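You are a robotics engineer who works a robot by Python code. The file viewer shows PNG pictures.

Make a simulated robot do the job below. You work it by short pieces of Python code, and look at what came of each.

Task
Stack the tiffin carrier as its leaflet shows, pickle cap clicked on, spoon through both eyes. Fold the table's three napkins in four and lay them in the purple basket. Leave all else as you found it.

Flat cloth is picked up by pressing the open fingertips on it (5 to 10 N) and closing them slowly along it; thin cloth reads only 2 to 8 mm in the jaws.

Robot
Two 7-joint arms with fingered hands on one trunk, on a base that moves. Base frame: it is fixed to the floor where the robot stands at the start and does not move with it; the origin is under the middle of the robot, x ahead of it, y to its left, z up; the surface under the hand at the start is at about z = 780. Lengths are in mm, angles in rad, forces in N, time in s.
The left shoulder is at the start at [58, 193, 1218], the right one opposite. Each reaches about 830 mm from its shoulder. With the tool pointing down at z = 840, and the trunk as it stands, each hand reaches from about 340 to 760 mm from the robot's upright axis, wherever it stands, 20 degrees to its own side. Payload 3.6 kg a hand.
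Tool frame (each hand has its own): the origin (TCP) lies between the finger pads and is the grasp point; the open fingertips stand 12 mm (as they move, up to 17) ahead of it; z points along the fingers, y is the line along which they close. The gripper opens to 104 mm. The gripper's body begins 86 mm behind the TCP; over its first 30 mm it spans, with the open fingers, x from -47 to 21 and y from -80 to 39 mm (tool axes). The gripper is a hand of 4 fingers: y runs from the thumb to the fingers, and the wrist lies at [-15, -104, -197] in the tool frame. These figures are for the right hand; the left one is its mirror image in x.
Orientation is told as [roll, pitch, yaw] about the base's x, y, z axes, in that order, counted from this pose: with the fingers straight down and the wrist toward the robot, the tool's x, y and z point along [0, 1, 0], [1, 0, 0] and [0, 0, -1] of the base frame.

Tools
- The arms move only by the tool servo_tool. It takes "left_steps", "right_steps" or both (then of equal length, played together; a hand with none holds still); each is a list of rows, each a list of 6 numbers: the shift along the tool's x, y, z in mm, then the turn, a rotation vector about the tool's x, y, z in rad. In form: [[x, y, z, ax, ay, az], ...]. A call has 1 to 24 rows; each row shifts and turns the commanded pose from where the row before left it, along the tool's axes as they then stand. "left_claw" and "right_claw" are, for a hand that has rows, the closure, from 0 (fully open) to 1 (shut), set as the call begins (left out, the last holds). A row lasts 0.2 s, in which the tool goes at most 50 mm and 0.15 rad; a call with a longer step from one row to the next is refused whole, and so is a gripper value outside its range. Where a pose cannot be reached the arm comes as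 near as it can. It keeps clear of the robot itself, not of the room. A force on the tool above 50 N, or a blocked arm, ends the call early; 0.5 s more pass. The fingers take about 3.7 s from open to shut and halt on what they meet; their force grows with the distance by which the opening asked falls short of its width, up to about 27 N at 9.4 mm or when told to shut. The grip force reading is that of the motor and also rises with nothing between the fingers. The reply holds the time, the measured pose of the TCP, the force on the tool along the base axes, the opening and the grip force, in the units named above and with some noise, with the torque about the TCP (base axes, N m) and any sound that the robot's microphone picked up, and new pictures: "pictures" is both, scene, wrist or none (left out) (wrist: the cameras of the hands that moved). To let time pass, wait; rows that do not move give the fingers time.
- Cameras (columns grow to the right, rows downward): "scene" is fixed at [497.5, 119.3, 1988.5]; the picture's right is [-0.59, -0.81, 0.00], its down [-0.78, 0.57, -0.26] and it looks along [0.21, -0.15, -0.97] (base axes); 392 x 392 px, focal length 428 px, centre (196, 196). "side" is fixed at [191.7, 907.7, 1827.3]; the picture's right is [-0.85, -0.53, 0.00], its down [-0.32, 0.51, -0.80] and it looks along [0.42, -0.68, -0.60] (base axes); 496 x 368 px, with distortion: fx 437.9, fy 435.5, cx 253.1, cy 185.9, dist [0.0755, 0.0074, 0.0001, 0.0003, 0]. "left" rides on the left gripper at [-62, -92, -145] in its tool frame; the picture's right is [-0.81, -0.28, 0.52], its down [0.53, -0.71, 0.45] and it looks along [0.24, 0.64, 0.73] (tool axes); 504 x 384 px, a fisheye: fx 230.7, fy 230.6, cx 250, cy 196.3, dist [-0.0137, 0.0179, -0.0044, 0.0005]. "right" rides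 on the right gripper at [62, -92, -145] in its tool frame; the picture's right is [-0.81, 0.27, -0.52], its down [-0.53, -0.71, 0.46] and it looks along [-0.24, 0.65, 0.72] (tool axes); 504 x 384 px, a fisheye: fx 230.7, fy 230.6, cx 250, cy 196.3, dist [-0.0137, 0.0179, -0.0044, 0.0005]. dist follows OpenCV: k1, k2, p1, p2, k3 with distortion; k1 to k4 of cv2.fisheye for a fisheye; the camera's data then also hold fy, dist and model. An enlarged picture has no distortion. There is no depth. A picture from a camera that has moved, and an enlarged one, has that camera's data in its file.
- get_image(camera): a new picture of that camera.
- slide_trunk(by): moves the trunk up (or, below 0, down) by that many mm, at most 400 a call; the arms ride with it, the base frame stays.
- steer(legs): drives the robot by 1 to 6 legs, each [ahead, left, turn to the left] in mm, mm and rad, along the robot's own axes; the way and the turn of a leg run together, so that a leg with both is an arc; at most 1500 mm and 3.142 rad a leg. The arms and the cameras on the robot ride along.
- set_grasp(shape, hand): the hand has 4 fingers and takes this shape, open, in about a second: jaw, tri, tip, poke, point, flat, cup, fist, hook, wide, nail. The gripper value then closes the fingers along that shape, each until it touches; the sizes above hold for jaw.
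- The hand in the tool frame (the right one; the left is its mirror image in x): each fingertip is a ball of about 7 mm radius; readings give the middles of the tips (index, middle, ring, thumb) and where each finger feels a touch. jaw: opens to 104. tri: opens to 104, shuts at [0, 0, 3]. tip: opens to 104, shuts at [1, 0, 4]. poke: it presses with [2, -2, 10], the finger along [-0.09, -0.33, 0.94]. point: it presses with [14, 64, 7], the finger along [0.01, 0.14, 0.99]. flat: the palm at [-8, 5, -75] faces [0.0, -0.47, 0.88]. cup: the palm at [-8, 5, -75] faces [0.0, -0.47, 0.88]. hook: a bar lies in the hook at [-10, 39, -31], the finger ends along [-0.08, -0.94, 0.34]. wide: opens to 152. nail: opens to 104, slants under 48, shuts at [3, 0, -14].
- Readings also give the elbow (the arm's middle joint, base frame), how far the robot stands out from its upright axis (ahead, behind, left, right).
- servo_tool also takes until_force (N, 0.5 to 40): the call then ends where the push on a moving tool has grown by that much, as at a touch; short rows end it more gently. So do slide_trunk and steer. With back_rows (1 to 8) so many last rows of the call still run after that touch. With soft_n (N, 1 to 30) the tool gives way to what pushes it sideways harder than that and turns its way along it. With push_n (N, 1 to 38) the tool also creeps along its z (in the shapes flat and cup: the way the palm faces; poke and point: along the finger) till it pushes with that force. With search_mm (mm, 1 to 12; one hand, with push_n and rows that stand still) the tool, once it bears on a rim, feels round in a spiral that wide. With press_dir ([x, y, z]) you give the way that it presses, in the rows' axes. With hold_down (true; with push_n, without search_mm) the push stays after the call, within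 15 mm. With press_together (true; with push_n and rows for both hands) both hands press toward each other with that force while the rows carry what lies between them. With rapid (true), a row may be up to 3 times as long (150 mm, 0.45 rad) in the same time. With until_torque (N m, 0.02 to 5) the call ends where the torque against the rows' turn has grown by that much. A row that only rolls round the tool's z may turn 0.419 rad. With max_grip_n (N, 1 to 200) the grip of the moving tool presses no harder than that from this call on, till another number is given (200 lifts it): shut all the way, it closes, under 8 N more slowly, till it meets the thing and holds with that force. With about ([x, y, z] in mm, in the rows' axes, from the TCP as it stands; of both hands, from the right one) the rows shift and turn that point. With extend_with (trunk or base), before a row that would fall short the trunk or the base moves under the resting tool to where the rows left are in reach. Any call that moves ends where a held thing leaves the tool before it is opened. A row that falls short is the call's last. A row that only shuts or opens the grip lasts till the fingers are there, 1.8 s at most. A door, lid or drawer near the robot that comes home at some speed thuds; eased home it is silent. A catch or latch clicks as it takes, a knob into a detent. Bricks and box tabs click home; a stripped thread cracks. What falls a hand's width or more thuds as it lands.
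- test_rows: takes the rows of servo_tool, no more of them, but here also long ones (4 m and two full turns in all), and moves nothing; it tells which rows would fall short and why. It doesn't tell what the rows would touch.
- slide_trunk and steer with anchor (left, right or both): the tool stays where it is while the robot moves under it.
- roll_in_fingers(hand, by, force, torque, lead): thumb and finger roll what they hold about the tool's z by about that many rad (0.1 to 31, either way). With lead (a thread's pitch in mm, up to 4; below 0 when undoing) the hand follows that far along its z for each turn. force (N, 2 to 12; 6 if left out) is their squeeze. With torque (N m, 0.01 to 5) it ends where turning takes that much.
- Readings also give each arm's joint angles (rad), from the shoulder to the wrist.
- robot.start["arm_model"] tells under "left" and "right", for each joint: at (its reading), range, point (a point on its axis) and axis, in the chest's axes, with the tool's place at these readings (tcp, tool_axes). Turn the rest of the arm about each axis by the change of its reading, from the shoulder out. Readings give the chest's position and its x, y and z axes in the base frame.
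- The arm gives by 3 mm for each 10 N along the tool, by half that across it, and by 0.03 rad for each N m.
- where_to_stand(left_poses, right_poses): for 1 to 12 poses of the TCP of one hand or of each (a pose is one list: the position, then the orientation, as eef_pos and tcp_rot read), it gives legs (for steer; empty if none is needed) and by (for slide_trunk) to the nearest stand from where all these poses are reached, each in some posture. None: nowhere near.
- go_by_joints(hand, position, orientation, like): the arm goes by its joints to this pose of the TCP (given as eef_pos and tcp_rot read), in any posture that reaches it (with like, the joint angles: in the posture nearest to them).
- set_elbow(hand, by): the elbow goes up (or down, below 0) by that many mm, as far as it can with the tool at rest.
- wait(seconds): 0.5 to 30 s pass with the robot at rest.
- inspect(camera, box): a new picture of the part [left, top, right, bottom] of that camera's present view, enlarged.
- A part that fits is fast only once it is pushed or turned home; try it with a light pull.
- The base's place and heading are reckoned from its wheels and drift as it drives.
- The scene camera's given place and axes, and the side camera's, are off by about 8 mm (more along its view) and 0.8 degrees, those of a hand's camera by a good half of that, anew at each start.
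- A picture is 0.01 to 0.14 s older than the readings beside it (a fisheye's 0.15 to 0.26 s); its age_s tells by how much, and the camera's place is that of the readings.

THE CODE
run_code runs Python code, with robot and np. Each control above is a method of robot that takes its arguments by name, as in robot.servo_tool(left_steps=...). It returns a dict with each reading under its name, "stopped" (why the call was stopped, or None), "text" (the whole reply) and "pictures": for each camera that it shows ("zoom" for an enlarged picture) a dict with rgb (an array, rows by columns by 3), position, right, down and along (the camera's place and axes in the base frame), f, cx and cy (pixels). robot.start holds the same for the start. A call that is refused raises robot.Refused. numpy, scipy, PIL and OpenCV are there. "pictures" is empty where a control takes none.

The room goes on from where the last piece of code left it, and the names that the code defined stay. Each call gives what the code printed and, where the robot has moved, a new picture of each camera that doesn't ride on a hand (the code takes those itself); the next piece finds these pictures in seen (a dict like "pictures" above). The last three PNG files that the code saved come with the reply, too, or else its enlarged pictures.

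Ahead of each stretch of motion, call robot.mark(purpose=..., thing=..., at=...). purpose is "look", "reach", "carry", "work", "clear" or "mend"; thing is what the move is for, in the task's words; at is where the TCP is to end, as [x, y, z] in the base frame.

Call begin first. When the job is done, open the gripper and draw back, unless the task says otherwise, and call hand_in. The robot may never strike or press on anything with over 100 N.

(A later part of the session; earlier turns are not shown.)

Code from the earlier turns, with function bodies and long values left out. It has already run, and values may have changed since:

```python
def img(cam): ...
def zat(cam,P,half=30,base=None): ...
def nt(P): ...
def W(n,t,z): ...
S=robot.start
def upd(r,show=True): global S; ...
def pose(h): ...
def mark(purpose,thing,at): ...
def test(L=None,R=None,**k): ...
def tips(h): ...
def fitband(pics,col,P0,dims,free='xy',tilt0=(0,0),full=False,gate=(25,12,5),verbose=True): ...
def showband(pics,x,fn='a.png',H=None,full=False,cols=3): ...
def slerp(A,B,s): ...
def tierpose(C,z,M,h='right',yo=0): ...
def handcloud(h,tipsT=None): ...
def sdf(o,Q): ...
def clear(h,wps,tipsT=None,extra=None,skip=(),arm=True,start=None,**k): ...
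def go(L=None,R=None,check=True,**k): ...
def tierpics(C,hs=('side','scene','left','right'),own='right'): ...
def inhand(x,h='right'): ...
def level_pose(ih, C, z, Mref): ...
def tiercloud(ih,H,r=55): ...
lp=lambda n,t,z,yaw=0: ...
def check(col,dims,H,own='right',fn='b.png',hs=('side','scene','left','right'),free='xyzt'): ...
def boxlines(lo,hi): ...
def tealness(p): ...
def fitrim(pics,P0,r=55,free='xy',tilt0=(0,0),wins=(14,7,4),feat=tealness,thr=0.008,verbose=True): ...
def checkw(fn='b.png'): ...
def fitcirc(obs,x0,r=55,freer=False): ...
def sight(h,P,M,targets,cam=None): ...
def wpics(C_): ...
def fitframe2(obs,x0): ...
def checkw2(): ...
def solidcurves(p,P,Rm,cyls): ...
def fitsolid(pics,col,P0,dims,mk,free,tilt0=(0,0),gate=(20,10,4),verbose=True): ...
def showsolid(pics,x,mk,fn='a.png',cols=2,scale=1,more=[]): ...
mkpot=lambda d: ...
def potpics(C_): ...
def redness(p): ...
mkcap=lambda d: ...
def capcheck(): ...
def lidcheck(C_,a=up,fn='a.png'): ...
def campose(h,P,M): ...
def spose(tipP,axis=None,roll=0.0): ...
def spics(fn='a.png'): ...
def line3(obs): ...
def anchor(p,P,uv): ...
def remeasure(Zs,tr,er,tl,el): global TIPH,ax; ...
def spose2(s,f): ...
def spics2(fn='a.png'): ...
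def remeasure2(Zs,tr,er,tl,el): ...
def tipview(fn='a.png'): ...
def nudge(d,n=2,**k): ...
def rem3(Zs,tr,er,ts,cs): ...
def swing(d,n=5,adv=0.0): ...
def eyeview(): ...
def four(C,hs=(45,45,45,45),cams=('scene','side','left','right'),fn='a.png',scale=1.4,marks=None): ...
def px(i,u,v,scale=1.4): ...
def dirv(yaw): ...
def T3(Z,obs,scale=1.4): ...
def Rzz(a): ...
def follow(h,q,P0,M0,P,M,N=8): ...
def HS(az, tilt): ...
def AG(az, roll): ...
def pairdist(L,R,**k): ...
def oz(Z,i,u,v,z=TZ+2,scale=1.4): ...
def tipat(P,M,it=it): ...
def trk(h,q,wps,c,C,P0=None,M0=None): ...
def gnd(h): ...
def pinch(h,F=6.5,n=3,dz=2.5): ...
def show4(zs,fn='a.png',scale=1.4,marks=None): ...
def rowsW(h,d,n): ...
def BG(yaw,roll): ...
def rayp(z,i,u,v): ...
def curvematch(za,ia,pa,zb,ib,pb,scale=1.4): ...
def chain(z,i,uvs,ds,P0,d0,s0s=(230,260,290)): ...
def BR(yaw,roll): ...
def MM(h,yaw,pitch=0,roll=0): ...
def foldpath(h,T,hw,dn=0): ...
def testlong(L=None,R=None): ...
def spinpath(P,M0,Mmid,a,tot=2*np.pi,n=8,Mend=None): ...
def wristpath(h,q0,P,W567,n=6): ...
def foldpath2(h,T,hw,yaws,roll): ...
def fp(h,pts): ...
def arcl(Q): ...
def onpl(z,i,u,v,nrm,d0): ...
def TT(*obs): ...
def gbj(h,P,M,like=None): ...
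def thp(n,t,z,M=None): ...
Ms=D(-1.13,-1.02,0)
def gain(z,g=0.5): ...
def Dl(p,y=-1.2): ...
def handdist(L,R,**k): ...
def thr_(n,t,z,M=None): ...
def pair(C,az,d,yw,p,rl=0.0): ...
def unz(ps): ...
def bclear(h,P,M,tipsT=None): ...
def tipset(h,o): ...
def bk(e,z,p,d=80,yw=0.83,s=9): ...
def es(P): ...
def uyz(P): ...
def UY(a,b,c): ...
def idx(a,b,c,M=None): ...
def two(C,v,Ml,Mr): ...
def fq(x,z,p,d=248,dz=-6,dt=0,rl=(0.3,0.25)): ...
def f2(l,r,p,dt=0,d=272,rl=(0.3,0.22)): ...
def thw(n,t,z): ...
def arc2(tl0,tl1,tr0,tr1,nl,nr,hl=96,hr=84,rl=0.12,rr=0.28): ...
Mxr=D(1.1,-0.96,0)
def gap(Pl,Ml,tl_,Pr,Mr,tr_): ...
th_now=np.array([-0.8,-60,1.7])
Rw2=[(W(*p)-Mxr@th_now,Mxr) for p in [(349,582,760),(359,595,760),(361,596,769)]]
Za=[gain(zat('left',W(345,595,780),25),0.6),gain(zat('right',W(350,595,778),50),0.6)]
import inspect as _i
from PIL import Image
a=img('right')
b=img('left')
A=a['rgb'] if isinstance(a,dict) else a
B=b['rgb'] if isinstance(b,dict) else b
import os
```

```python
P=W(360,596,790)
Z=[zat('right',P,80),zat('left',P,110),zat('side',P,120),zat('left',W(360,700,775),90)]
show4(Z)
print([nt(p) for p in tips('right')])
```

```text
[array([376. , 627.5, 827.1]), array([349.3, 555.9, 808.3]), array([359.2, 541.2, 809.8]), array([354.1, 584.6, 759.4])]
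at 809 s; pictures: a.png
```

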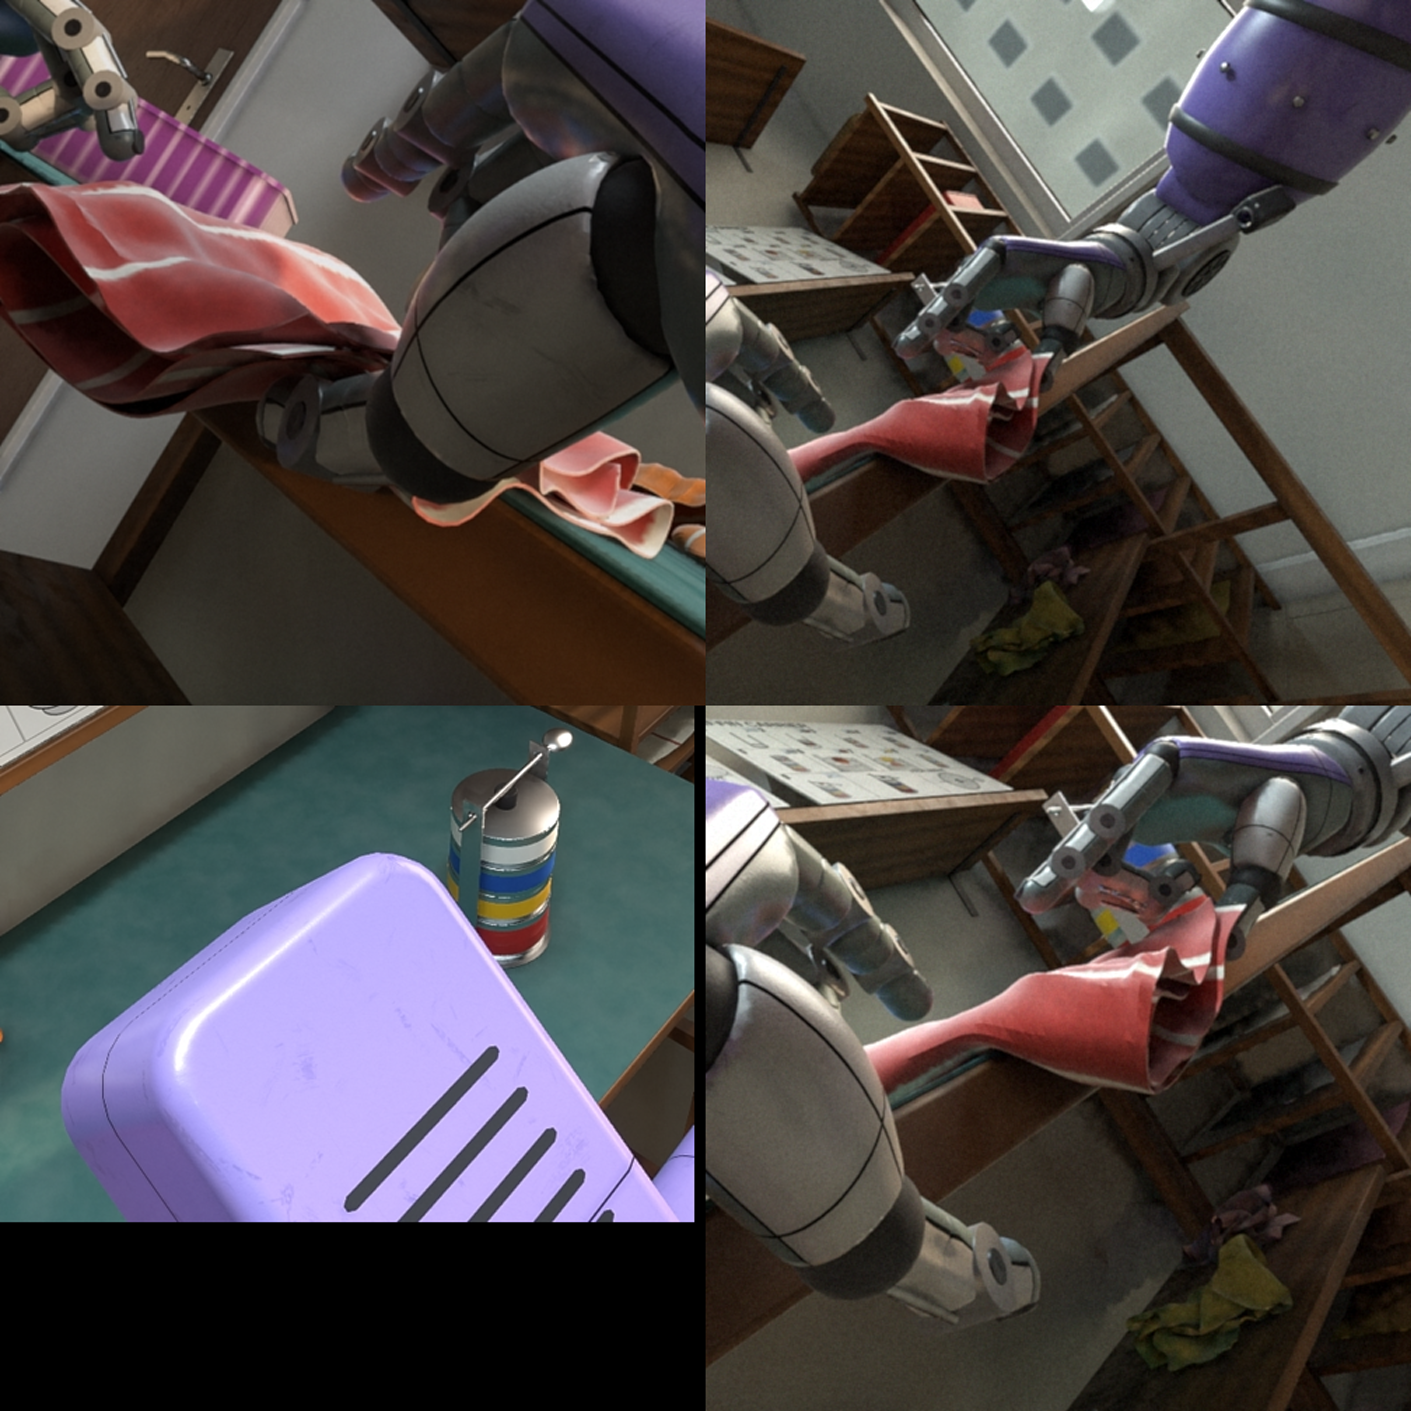

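```python
mark('reach','red napkin',W(360,596,784))
r=robot.servo_tool(right_steps=[[0,0,0,0,0,0]]*12,right_claw=1.0,max_grip_n=15)
upd(r)
print(r['text'][:1500])
```

```text
left nt [358.4 749.4 771.6] rpy [-0.007, -1.019, -1.121] F [ 0.7  1.3 -0.5] T [-0.09, -0.02, -0.2] open 69.8 g 0.1 q [0.18, 0.31, -0.32, 1.51, -0.91, 0.94, 1.01] el [  42.7 1028.9  920. ]
right nt [359.9 596.3 783.8] rpy [0.0, -0.965, 1.097] F [0.  0.  0.5] T [-0.07, 0.04, -0.01] open 30.5 g 0.0 q [0.11, 0.32, 0.17, 1.49, -1.07, 1.31, 1.22] el [ 18.1 455.8 928. ]
t 812.0 stopped: None [('left_mean force', [0.81, 1.15, -0.41]), ('right_mean force', [-0.09, 0.02, 0.31]), ("right joints allow a turn about the tool's z of", [1.222, -3.665])]
clock: 812.0
left_eef_pos: [474.7, 682.9, 771.6]
left_tcp_rot: [-0.007, -1.019, -1.288]
left_wrist_force: [0.9, 1.2, -0.5]
left_mean force: [0.81, 1.15, -0.41]
left_wrist_torque: [-0.09, -0.02, -0.2]
left_opening: 69.8
left_grasp_force: 0.1
left_shape: tip
left_fingertips: [[-0.8, 40.8, 4.1], [8.5, -4.1, -47.3], [25.1, -7.3, -55.1], [0.8, -42.4, 3.0]]
left_joint angles: [0.175, 0.309, -0.316, 1.508, -0.913, 0.939, 1.012]
left_elbow: [196.0, 1011.0, 920.0]
right_eef_pos: [450.7, 531.6, 783.8]
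right_tcp_rot: [0.0, -0.965, 0.93]
right_wrist_force: [0.0, 0.0, 0.5]
right_mean force: [-0.09, 0.02, 0.31]
right_wrist_torque: [-0.07, 0.04, -0.01]
right_opening: 30.5
right_grasp_force: 0.0
right_shape: tip
right_fingertips: [[-1.0, 44.2, 3.9], [-9.6, -4.7, -46.8], [-24.6, -6.8, -55.4], [-0.7, 0.0, 2.5]]
right_joint angles: [0.11, 0.318, 0.166, 1.487, -1.07, 1.314, 1.223]
right_elbow: [86.0, 448.0, 928.0]
right joints allow a turn about the tool's z of: [1.222, -3.665]
trunk travel left (down, up): [-448.0, 88.0]
robot x, y, heading: [130.9, 739.1, -0.162]
stands out: [380.0, 260.0, 350.0, 420.0]
chest position: [174.9, 731.3, 1225.9]
chest axes: [[0.9047, -0.1494, -0.399], [0.1629, 0.9866, 0.0], [0.3937, -0.065, 0.9169]]
at 812 s; pictures: scene, side
```

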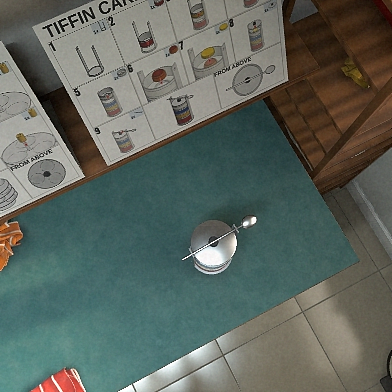

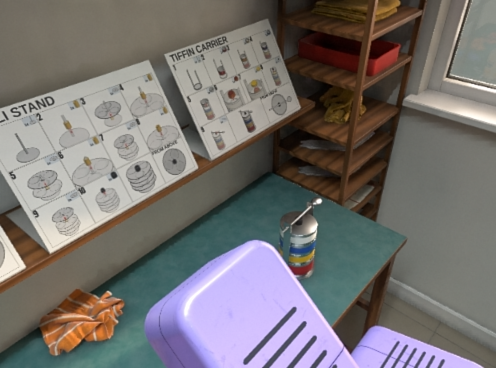

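```python
print(S['clock'],S['right_opening'],S['right_fingertips'])
print([k for k in S.keys()])
P=W(360,596,790)
Z=[zat('right',P,70),zat('left',P,70),zat('right',tips('right')[0],50),zat('left',tips('right')[0],60)]
show4(Z)
print([nt(p) for p in tips('right')])
```

```text
812.0 30.5 [[-1.0, 44.2, 3.9], [-9.6, -4.7, -46.8], [-24.6, -6.8, -55.4], [-0.7, 0.0, 2.5]]
['stopped', 'text', 'clock', 'left_eef_pos', 'left_tcp_rot', 'left_wrist_force', 'left_mean force', 'left_wrist_torque', 'left_opening', 'left_grasp_force', 'left_shape', 'left_fingertips', 'left_joint angles', 'left_elbow', 'right_eef_pos', 'right_tcp_rot', 'right_wrist_force', 'right_mean force', 'right_wrist_torque', 'right_opening', 'right_grasp_force', 'right_shape', 'right_fingertips', 'right_joint angles', 'right_elbow', "right joints allow a turn about the tool's z of", 'trunk travel left (down, up)', 'robot x, y, heading', 'stands out', 'chest position', 'chest axes', 'pictures']
[array([373.7, 621. , 817.9]), array([349.7, 555.3, 806.6]), array([359.3, 541.1, 809.8]), array([361.5, 597.8, 782.4])]
at 815 s; pictures: a.png
```

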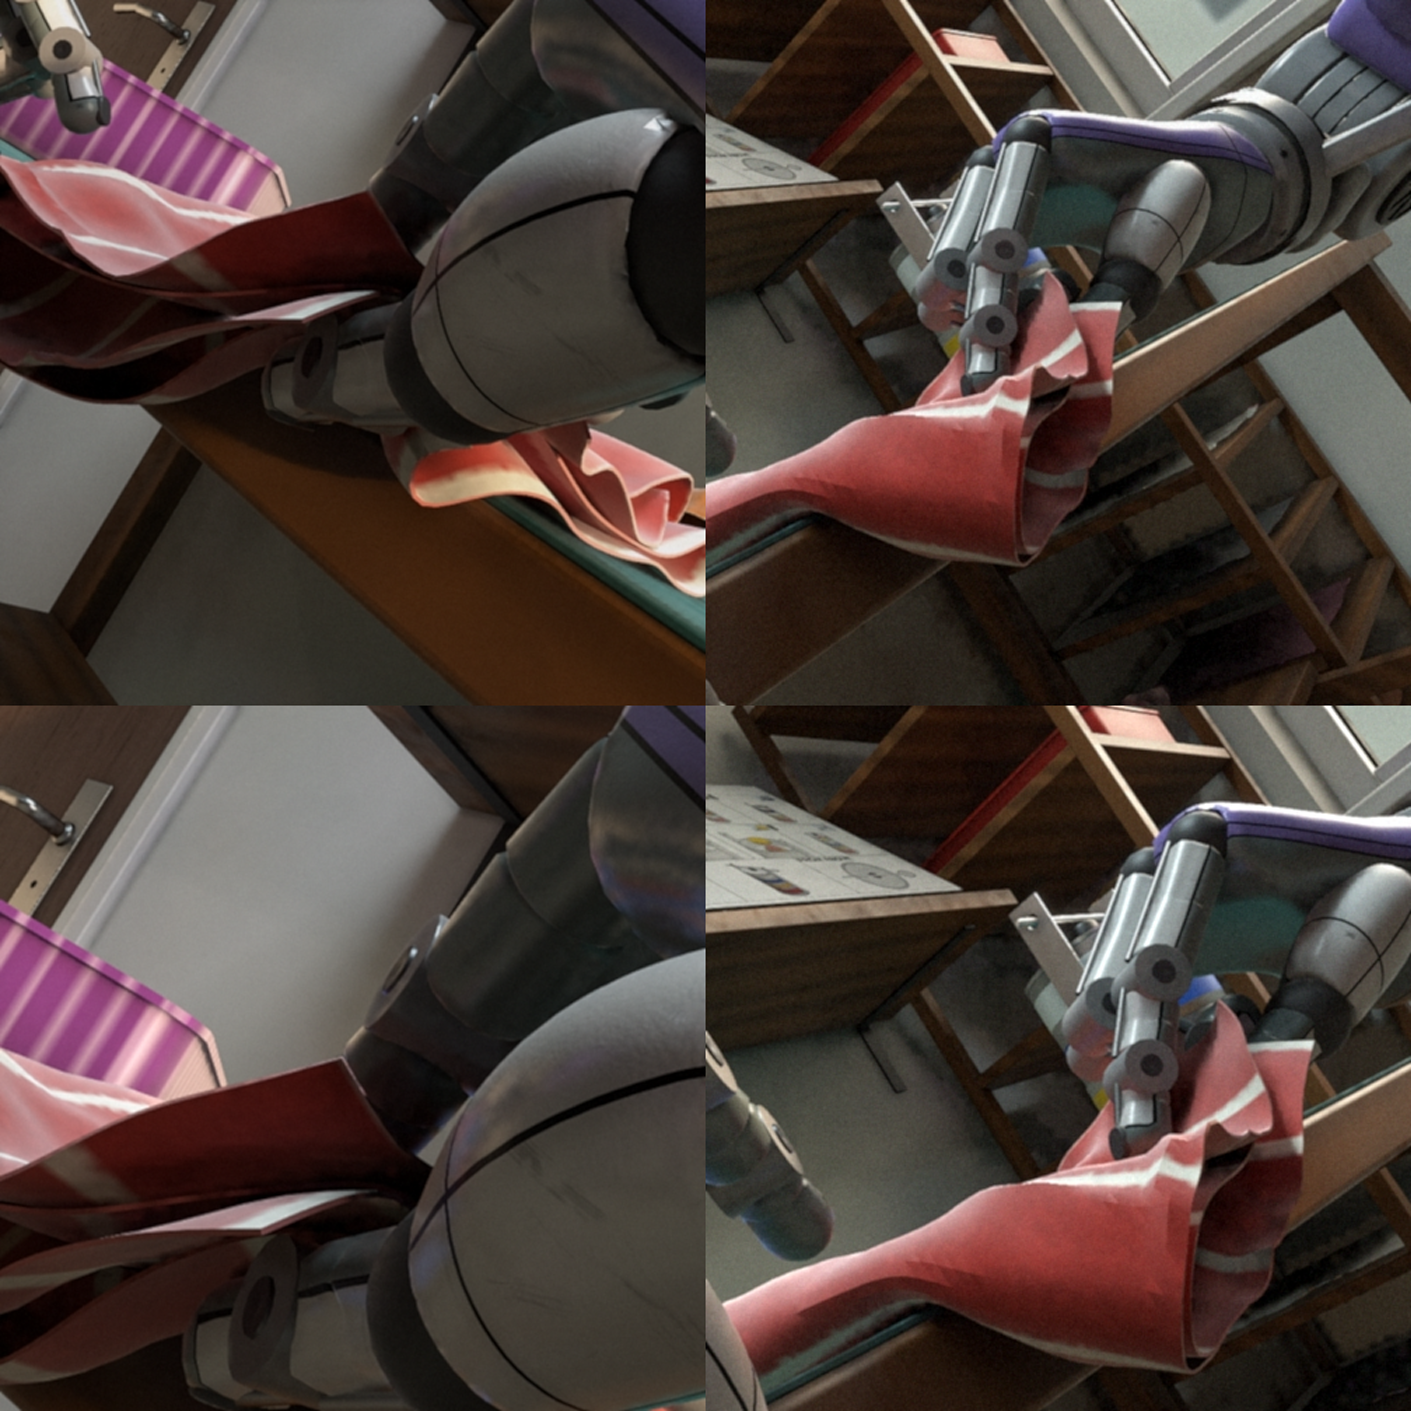

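```python
r=robot.wait(seconds=0.5); upd(r)
print(S['right_fingertips'],S['right_grasp_force'],S['right_opening'])
print([l for l in r['text'].split('\n') if 'touch' in l or 'feel' in l])
```

```text
left nt [358.3 749.4 771.6] rpy [-0.007, -1.019, -1.121] F [ 0.6  1.3 -0.4] T [-0.08, -0.02, -0.18] open 69.8 g 0.0 q [0.18, 0.31, -0.32, 1.51, -0.91, 0.94, 1.01] el [  42.7 1028.9  920. ]
right nt [360.  596.5 784.5] rpy [-0.002, -0.967, 1.097] F [0.1 0.7 3. ] T [-0.02, -0.01, -0.04] open 0.0 g 14.3 q [0.11, 0.32, 0.17, 1.49, -1.07, 1.32, 1.22] el [ 18.1 455.8 928. ]
t 815.7 stopped: None [('left_mean force', [0.79, 1.13, -0.44]), ('right_mean force', [0.26, 0.75, 2.98])]
[[2.7, 13.2, 5.0], [-8.1, -3.8, -56.1], [-24.9, -6.6, -63.1], [0.8, -1.9, 4.4]] 14.3 0.0
[]
at 816 s; pictures: scene, side
```

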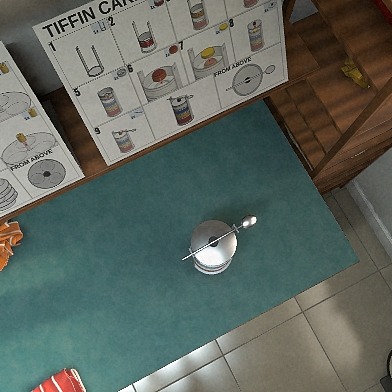

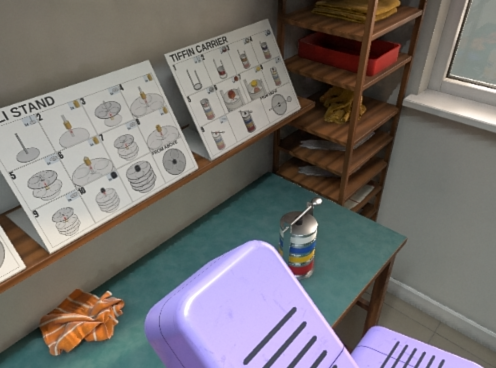

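```python
Z=[zat('right',W(355,600,785),60),zat('left',W(355,600,785),50),zat('right',W(350,680,765),60),zat('left',W(350,690,765),70)]
show4(Z)
print([nt(p) for p in tips('right')])
```

```text
[array([362.9, 608. , 792.5]), array([345. , 549.8, 813.3]), array([356.6, 535.6, 814.9]), array([360.4, 599.1, 780.5])]
at 816 s; pictures: a.png
```

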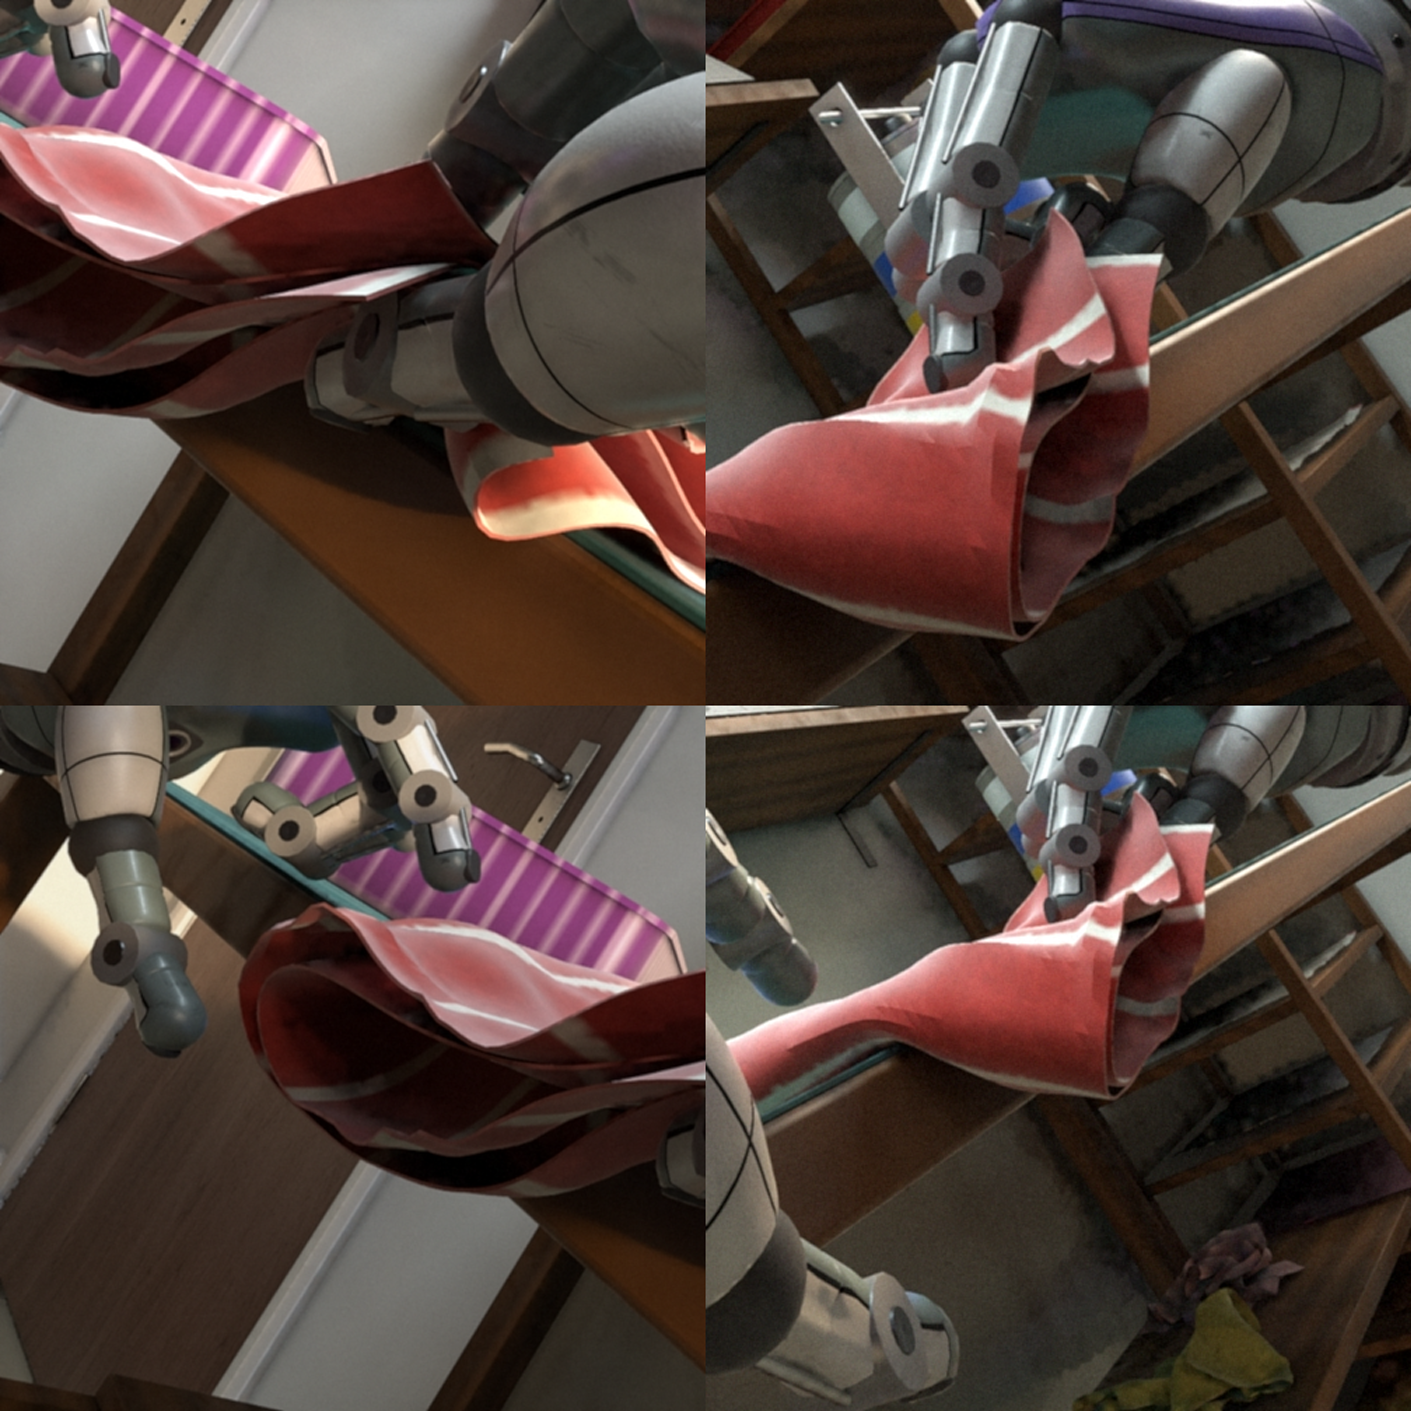

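```python
print(T3(Z,{0:(367,300),1:(1162,255)}))
print(T3(Z,{0:(433,162),1:(1057,208)}))
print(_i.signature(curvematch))
print(curvematch.__doc__)
import dis
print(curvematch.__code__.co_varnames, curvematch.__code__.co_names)
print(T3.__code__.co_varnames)
```

```text
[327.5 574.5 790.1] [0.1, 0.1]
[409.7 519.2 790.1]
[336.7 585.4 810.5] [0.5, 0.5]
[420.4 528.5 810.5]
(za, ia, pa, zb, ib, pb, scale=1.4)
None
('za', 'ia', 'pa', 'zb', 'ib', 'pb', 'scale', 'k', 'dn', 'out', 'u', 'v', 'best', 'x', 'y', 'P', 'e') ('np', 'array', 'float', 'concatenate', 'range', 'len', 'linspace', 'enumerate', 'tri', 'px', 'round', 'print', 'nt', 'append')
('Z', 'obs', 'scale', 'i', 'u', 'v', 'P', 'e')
at 816 s; pictures: none, as the robot has not moved
```

```python
o=curvematch(Z,3,[(1118,925),(1114,950),(1110,1000),(1107,1060),(1115,1097),(1135,1085),(1165,1040)],2,[(400,935),(320,905),(280,925),(245,965),(240,1000),(260,1060),(300,1110),(370,1165),(450,1192),(540,1185),(650,1150)])
print(Ms, thp if 'thp' in globals() else None)
print(tipset('left',82))
print([nt(p) for p in tips('left')])
```

```text
Traceback (most recent call last):
  File "code406", line 2, in <module>
    o=curvematch(Z,3,[(1118,925),(1114,950),(1110,1000),(1107,1060),(1115,1097),(1135,1085),(1165,1040)],2,[(400,935),(320,905),(280,925),(245,965),(240,1000),(260,1060),(300,1110),(370,1165),(450,1192),(540,1185),(650,1150)])
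TypeError: curvematch() missing 1 required positional argument: 'pb'
at 816 s; pictures: none, as the robot has not moved
```

```python
o=curvematch(Z[3],3,[(1118,925),(1114,950),(1110,1000),(1107,1060),(1115,1097),(1135,1085),(1165,1040)],Z[2],2,[(400,935),(320,905),(280,925),(245,965),(240,1000),(260,1060),(300,1110),(370,1165),(450,1192),(540,1185),(650,1150)])
print(Ms, thp if 'thp' in globals() else None)
print(tipset('left',82))
print([nt(p) for p in tips('left')])
```

```text
(1118, 925) -> (295, 917) [319. 683. 776.] 0.0
(1114, 950) -> (276, 929) [320. 689. 772.] 0.0
(1110, 1000) -> (250, 959) [323. 697. 764.] 0.0
(1107, 1060) -> (243, 1010) [329. 700. 753.] 0.0
(1115, 1097) -> (285, 1091) [340. 687. 744.] 0.0
(1135, 1085) -> (299, 1108) [339. 678. 744.] 0.3
(1165, 1040) -> (260, 1060) [327. 678. 750.] 0.0
[[ 1.   0.2  0.2]
 [ 0.3 -0.5 -0.8]
 [ 0.   0.9 -0.5]] <function thp at 0x7fc97aef1ee0>
[[0.7, 48.0, 5], [9.3, -3.9, -50], [25, -6.7, -58], [1, -48.0, 3]]
[array([368.4, 726.7, 804.2]), array([347.8, 791.4, 792.9]), array([359.2, 806.1, 794.2]), array([350.4, 767.5, 733.9])]
at 816 s; pictures: none, as the robot has not moved
```

```python
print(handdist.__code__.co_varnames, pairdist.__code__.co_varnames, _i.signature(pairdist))
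thM=np.array([1,-48,2.7]); tl=681
wp=[(360,tl+52,735),(366,tl+20,733),(367,tl,734),(363,tl,742),(357,tl,750),(352,tl,759),(350,tl,769)]
Ls=[(W(*p)-Ms@thM,Ms) for p in wp]
Rn=pose('right')
for l in Ls: print(nt(l[0]))
try:
    print(test(L=Ls))
except Exception as e: print('E',e)
try:
    print(clear('left',Ls,tipsT=tipset('left',82)))
except Exception as e: print('E',e)
try:
    print(handdist(Ls,[Rn]*len(Ls)))
except Exception as e: print('E',e)
```

```text
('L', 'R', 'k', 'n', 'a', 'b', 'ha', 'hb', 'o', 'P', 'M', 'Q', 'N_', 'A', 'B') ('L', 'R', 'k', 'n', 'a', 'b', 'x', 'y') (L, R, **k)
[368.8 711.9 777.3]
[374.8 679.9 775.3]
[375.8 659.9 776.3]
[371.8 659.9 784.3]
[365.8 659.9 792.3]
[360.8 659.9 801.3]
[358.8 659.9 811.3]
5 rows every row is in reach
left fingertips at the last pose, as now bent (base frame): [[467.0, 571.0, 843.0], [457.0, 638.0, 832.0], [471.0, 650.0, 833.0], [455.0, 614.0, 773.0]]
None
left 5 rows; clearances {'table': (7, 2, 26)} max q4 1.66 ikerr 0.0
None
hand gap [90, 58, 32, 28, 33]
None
at 816 s; pictures: scene, side
```

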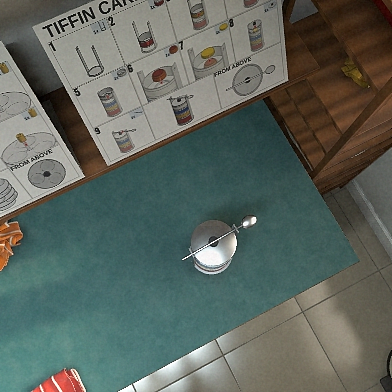

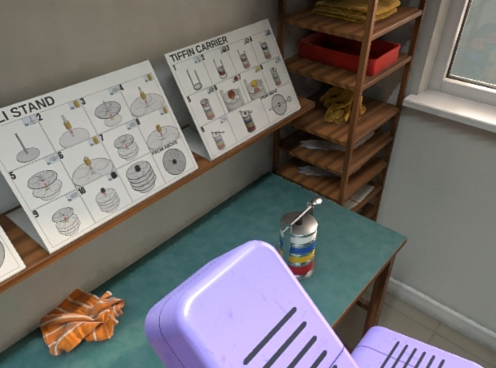

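```python
mark('reach','red napkin',Ls[-1][0])
go(L=Ls,lc=0.21,v=12)
Z=[zat('right',W(350,680,775),60),zat('left',W(350,680,775),60)]
show4(Z)
print([nt(p) for p in tips('left')])
```

```text
left nt [358.  660.1 810.6] rpy [-0.005, -1.019, -1.13] F [ 0.8  1.1 -0.6] T [-0.1, -0.01, -0.2] open 83.5 g 0.0 q [0.24, 0.29, -0.57, 1.65, -0.93, 0.64, 1.05] el [  58.7 1017.2  916. ]
t 818.8 stopped: None [("left joints allow a turn about the tool's z of", [4.014, -1.047])]
[array([370.7, 634. , 849.1]), array([347.8, 702.2, 831.9]), array([359.4, 716.8, 833.2]), array([348.4, 681.4, 767.4])]
at 819 s; pictures: scene, side, a.png
```

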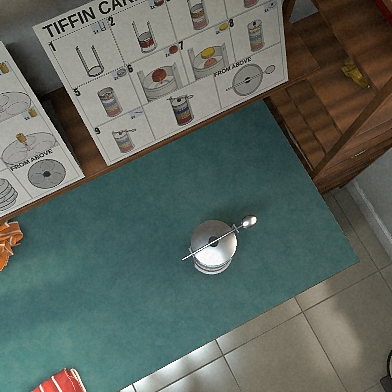

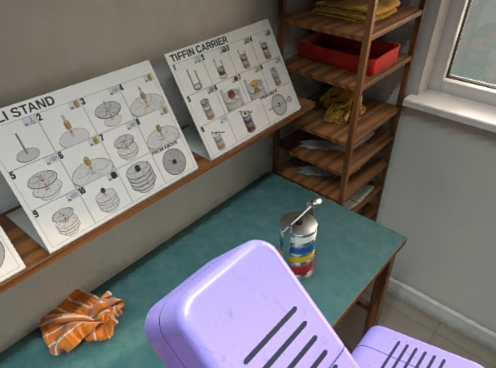

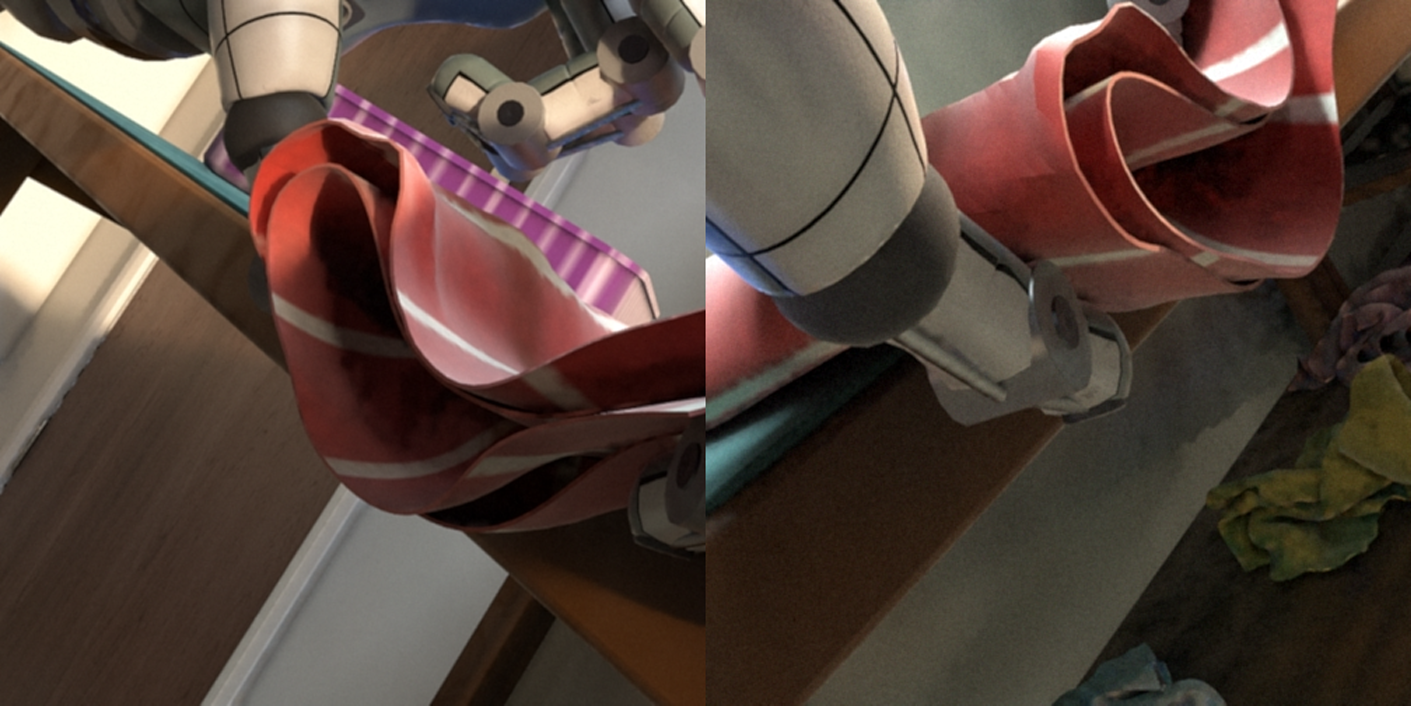

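```python
o=curvematch(Z[1],1,[(1127,5),(1065,60),(1060,130),(1100,205),(1160,250),(1255,285)],Z[0],0,[(395,280),(395,220),(400,150),(330,120),(265,165),(250,215),(270,290),(300,420),(380,505),(440,525),(520,525)])
o=curvematch(Z[1],1,[(1112,78),(1125,165),(1180,235),(1250,275),(1320,260)],Z[0],0,[(385,270),(375,200),(330,165),(275,200),(270,290),(300,420),(380,505),(440,500),(500,435)])
```

```text
(1127, 5) -> (400, 150) [320. 663. 807.] 0.6
(1065, 60) -> (399, 162) [328. 673. 805.] 0.0
(1060, 130) -> (395, 215) [334. 675. 797.] 0.1
(1100, 205) -> (260, 182) [317. 695. 788.] 0.1
(1160, 250) -> (258, 243) [319. 687. 778.] 0.0
(1255, 285) -> (289, 371) [326. 664. 763.] 0.0
(1112, 78) -> (342, 175) [320. 675. 799.] 1.1
(1125, 165) -> (385, 270) [334. 667. 787.] 0.0
(1180, 235) -> (272, 259) [320. 680. 777.] 0.1
(1250, 275) -> (284, 353) [325. 665. 765.] 0.0
(1320, 260) -> (300, 420) [324. 648. 758.] 0.1
at 819 s; pictures: none, as the robot has not moved
```

```python
mark('reach','red napkin',W(350,676,782))
go(L=[(W(350,676,782),Ms)],lc=1.0,N=14,hold=5,ease=False,max_grip_n=15)
print(S['left_fingertips'],S['right_fingertips'])
Z=[zat('right',W(350,660,780),70),zat('left',W(350,650,780),60)]
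show4(Z)
print([nt(p) for p in tips('left')])
```

```text
left nt [351.1 676.  782.1] rpy [0.009, -1.016, -1.142] F [ 0.6  0.8 -0.2] T [-0.1, -0.01, -0.15] open 0.0 g 14.8 q [0.22, 0.28, -0.52, 1.55, -0.89, 0.73, 0.96] el [  52.2 1013.2  915. ]
t 823.0 stopped: None [('left_mean force', [0.72, 0.82, -0.28]), ('right_mean force', [0.22, 0.69, 3.15]), ("left joints allow a turn about the tool's z of", [3.491, -1.047])]
[[-2.6, 4.0, 3.6], [8.7, -3.6, -50.3], [25.5, -7.1, -58.4], [-0.1, -10.8, 4.2]] [[2.7, 13.2, 5.0], [-8.1, -2.5, -59.5], [-25.5, -3.9, -65.9], [0.8, -1.9, 4.4]]
[array([350.9, 670.2, 783.6]), array([340. , 720.1, 805.6]), array([351.5, 735.1, 807. ]), array([350.2, 677.9, 770.7])]
at 823 s; pictures: scene, side, a.png
```

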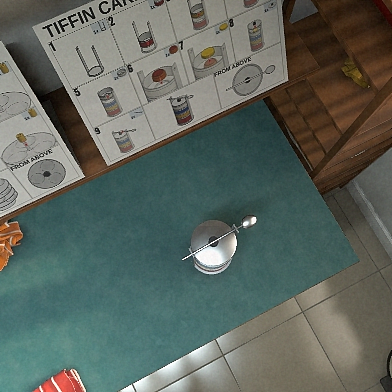

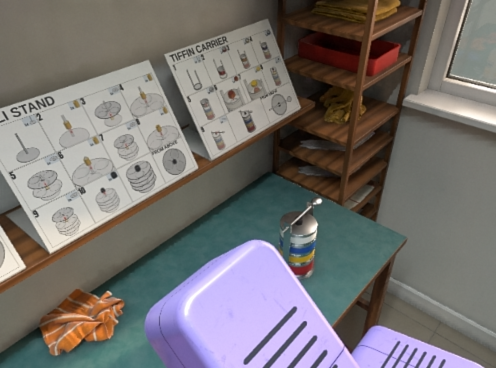

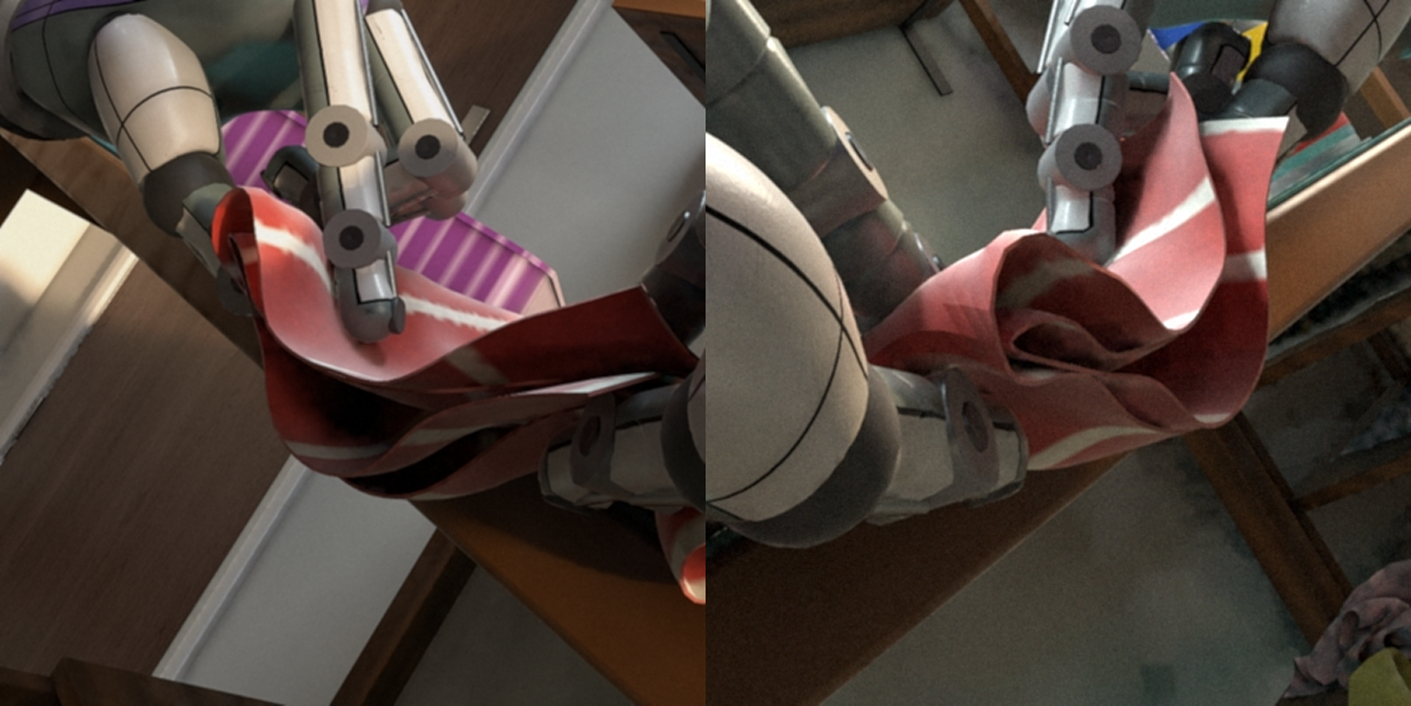

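```python
pl,pr=pose('left'),pose('right')
print(nt(pl[0]),nt(pr[0]))
for az in (0.11,-0.11):
    p=pair(W(355.5,636,783),az,80,1.12,-0.99); print(az,nt(p[0][0]),nt(p[1][0]))
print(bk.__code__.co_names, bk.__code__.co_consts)
for d,yw in ((80,.83),(72,.83),(72,.9),(72,.97),(68,.97)):
    ps=[bk(40,960,-.18,d,yw),bk(76,922,-.15,d,yw),bk(70,902,-.18,d,yw),bk(30,884,-.26,d,yw),bk(-10,860,-.36,d,yw),bk(-42,832,-.42,d,yw)]
    print(d,yw,[ (np.round(bclear('left',*p[0])),np.round(bclear('right',*p[1]))) for p in ps])
    print([pairdist(p[0],p[1]) if False else None for p in ps][:0])
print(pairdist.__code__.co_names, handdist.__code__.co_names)
```

```text
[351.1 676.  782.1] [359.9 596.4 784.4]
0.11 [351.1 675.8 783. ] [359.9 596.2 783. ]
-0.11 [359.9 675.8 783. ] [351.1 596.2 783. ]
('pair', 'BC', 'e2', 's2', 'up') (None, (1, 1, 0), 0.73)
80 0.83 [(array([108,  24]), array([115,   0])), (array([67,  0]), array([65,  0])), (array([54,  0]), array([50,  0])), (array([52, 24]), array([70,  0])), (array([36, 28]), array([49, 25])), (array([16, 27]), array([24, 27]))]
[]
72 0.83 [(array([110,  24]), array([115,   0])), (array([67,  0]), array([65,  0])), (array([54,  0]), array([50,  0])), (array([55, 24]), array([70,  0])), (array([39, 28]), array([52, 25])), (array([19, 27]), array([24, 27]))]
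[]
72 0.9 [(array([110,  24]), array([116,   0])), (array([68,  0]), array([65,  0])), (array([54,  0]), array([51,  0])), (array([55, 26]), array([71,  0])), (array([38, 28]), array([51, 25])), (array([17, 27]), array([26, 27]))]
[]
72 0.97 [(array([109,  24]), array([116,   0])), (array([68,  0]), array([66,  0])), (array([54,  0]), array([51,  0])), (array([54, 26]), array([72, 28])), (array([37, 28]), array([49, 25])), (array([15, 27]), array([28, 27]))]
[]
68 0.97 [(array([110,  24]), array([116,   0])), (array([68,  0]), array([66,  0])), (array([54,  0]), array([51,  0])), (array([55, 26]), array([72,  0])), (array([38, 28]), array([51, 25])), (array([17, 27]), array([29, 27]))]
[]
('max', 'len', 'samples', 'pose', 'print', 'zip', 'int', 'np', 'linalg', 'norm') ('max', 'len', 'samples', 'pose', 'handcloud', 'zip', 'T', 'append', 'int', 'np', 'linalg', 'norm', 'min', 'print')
at 823 s; pictures: none, as the robot has not moved
```

```python
tc=636
def mklift(df,yf,pf=-0.25):
    return [pair(W(362,tc,812),0.11,79,1.1,-0.94),pair(W(392,tc,865),0.07,77,1.04,-0.72),pair(W(430,tc+10,925),0.03,(77+df)/2,(1.04+yf)/2,-0.46),pair(W(450,tc+25,1005),0,df,yf,pf)]
for df,yf in ((72,.83),(72,.92),(72,1.0)):
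    Lq,Rq=unz(mklift(df,yf))
    print(df,yf); handdist(Lq,Rq)
Lq,Rq=unz(mklift(72,.92))
test(L=Lq,R=Rq)
print(S['left_elbow'],S['left_joint angles'])
```

```text
72 0.83
hand gap [45, 45, 44, 42, 40, 37, 29, 23, 17, 15]
72 0.92
hand gap [45, 45, 43, 41, 39, 31, 23, 15, 13]
72 1.0
hand gap [45, 45, 43, 40, 38, 30, 22, 14, 11]
9 rows every row is in reach
left fingertips at the last pose, as now bent (base frame): [[557.0, 612.0, 1002.0], [556.0, 636.0, 1052.0], [568.0, 648.0, 1059.0], [552.0, 625.0, 998.0]]
right fingertips at the last pose, as now bent (base frame): [[553.0, 556.0, 1003.0], [537.0, 528.0, 1061.0], [546.0, 514.0, 1067.0], [543.0, 546.0, 1000.0]]
[203.0, 994.0, 915.0] [0.218, 0.278, -0.522, 1.553, -0.888, 0.733, 0.956]
at 823 s; pictures: scene, side
```

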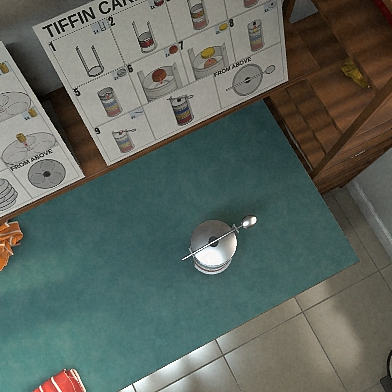

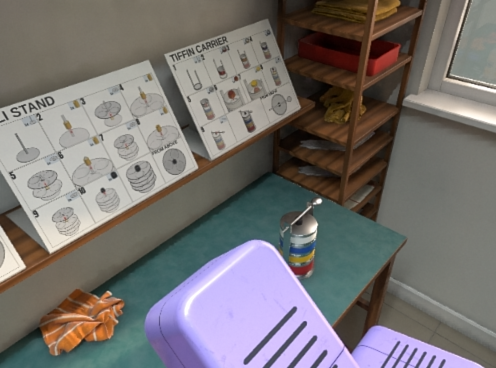

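```python
lf=[pair(W(362,tc,812),0.11,79,1.1,-0.94),pair(W(392,tc,865),0.07,78,1.0,-0.72),pair(W(430,tc+10,925),0.03,76,0.9,-0.48),pair(W(450,tc+25,990),0,75,0.82,-0.3)]
Lq,Rq=unz(lf)
handdist(Lq,Rq)
mark('carry','red napkin',W(450,tc+25,990))
go(L=Lq,R=Rq,v=20)
print(S['left_fingertips'],S['right_fingertips'])
P=W(450,tc+25,930)
Z=[zat('right',P,120),zat('left',P,120),zat('scene',P,120),zat('side',P,150)]
show4(Z)
```

```text
hand gap [45, 45, 44, 42, 41, 37, 30, 23, 21]
left nt [448.4 698.9 990.6] rpy [-0.004, -0.304, -0.816] F [-0.4 -3.5  0.2] T [-0.09, -0.03, -0.01] open 0.0 g 15.2 q [1.74, 0.68, -1.57, 2.26, 0.56, -0.94, 1.03] el [ 340.9 1110.4 1155. ]
right nt [450.3 623.8 989.9] rpy [-0.002, -0.3, 0.816] F [ 0.3  3.5 -0.3] T [0.05, 0.02, 0.01] open 0.0 g 14.8 q [0.61, 0.59, -0.09, 2.32, -2.13, 1.36, 3.0] el [158.5 383.  970. ]
t 826.3 stopped: None [("left joints allow a turn about the tool's z of", [0.524, -1.92]), ("right joints allow a turn about the tool's z of", [0.524, -6.283])]
[[-2.6, 4.0, 3.6], [9.2, -2.7, -59.0], [25.3, -3.8, -66.1], [-0.1, -10.8, 4.2]] [[1.8, 12.0, 4.5], [-7.9, -1.5, -58.9], [-25.5, -3.9, -65.9], [0.1, -2.0, 4.2]]
at 826 s; pictures: scene, side, a.png
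```

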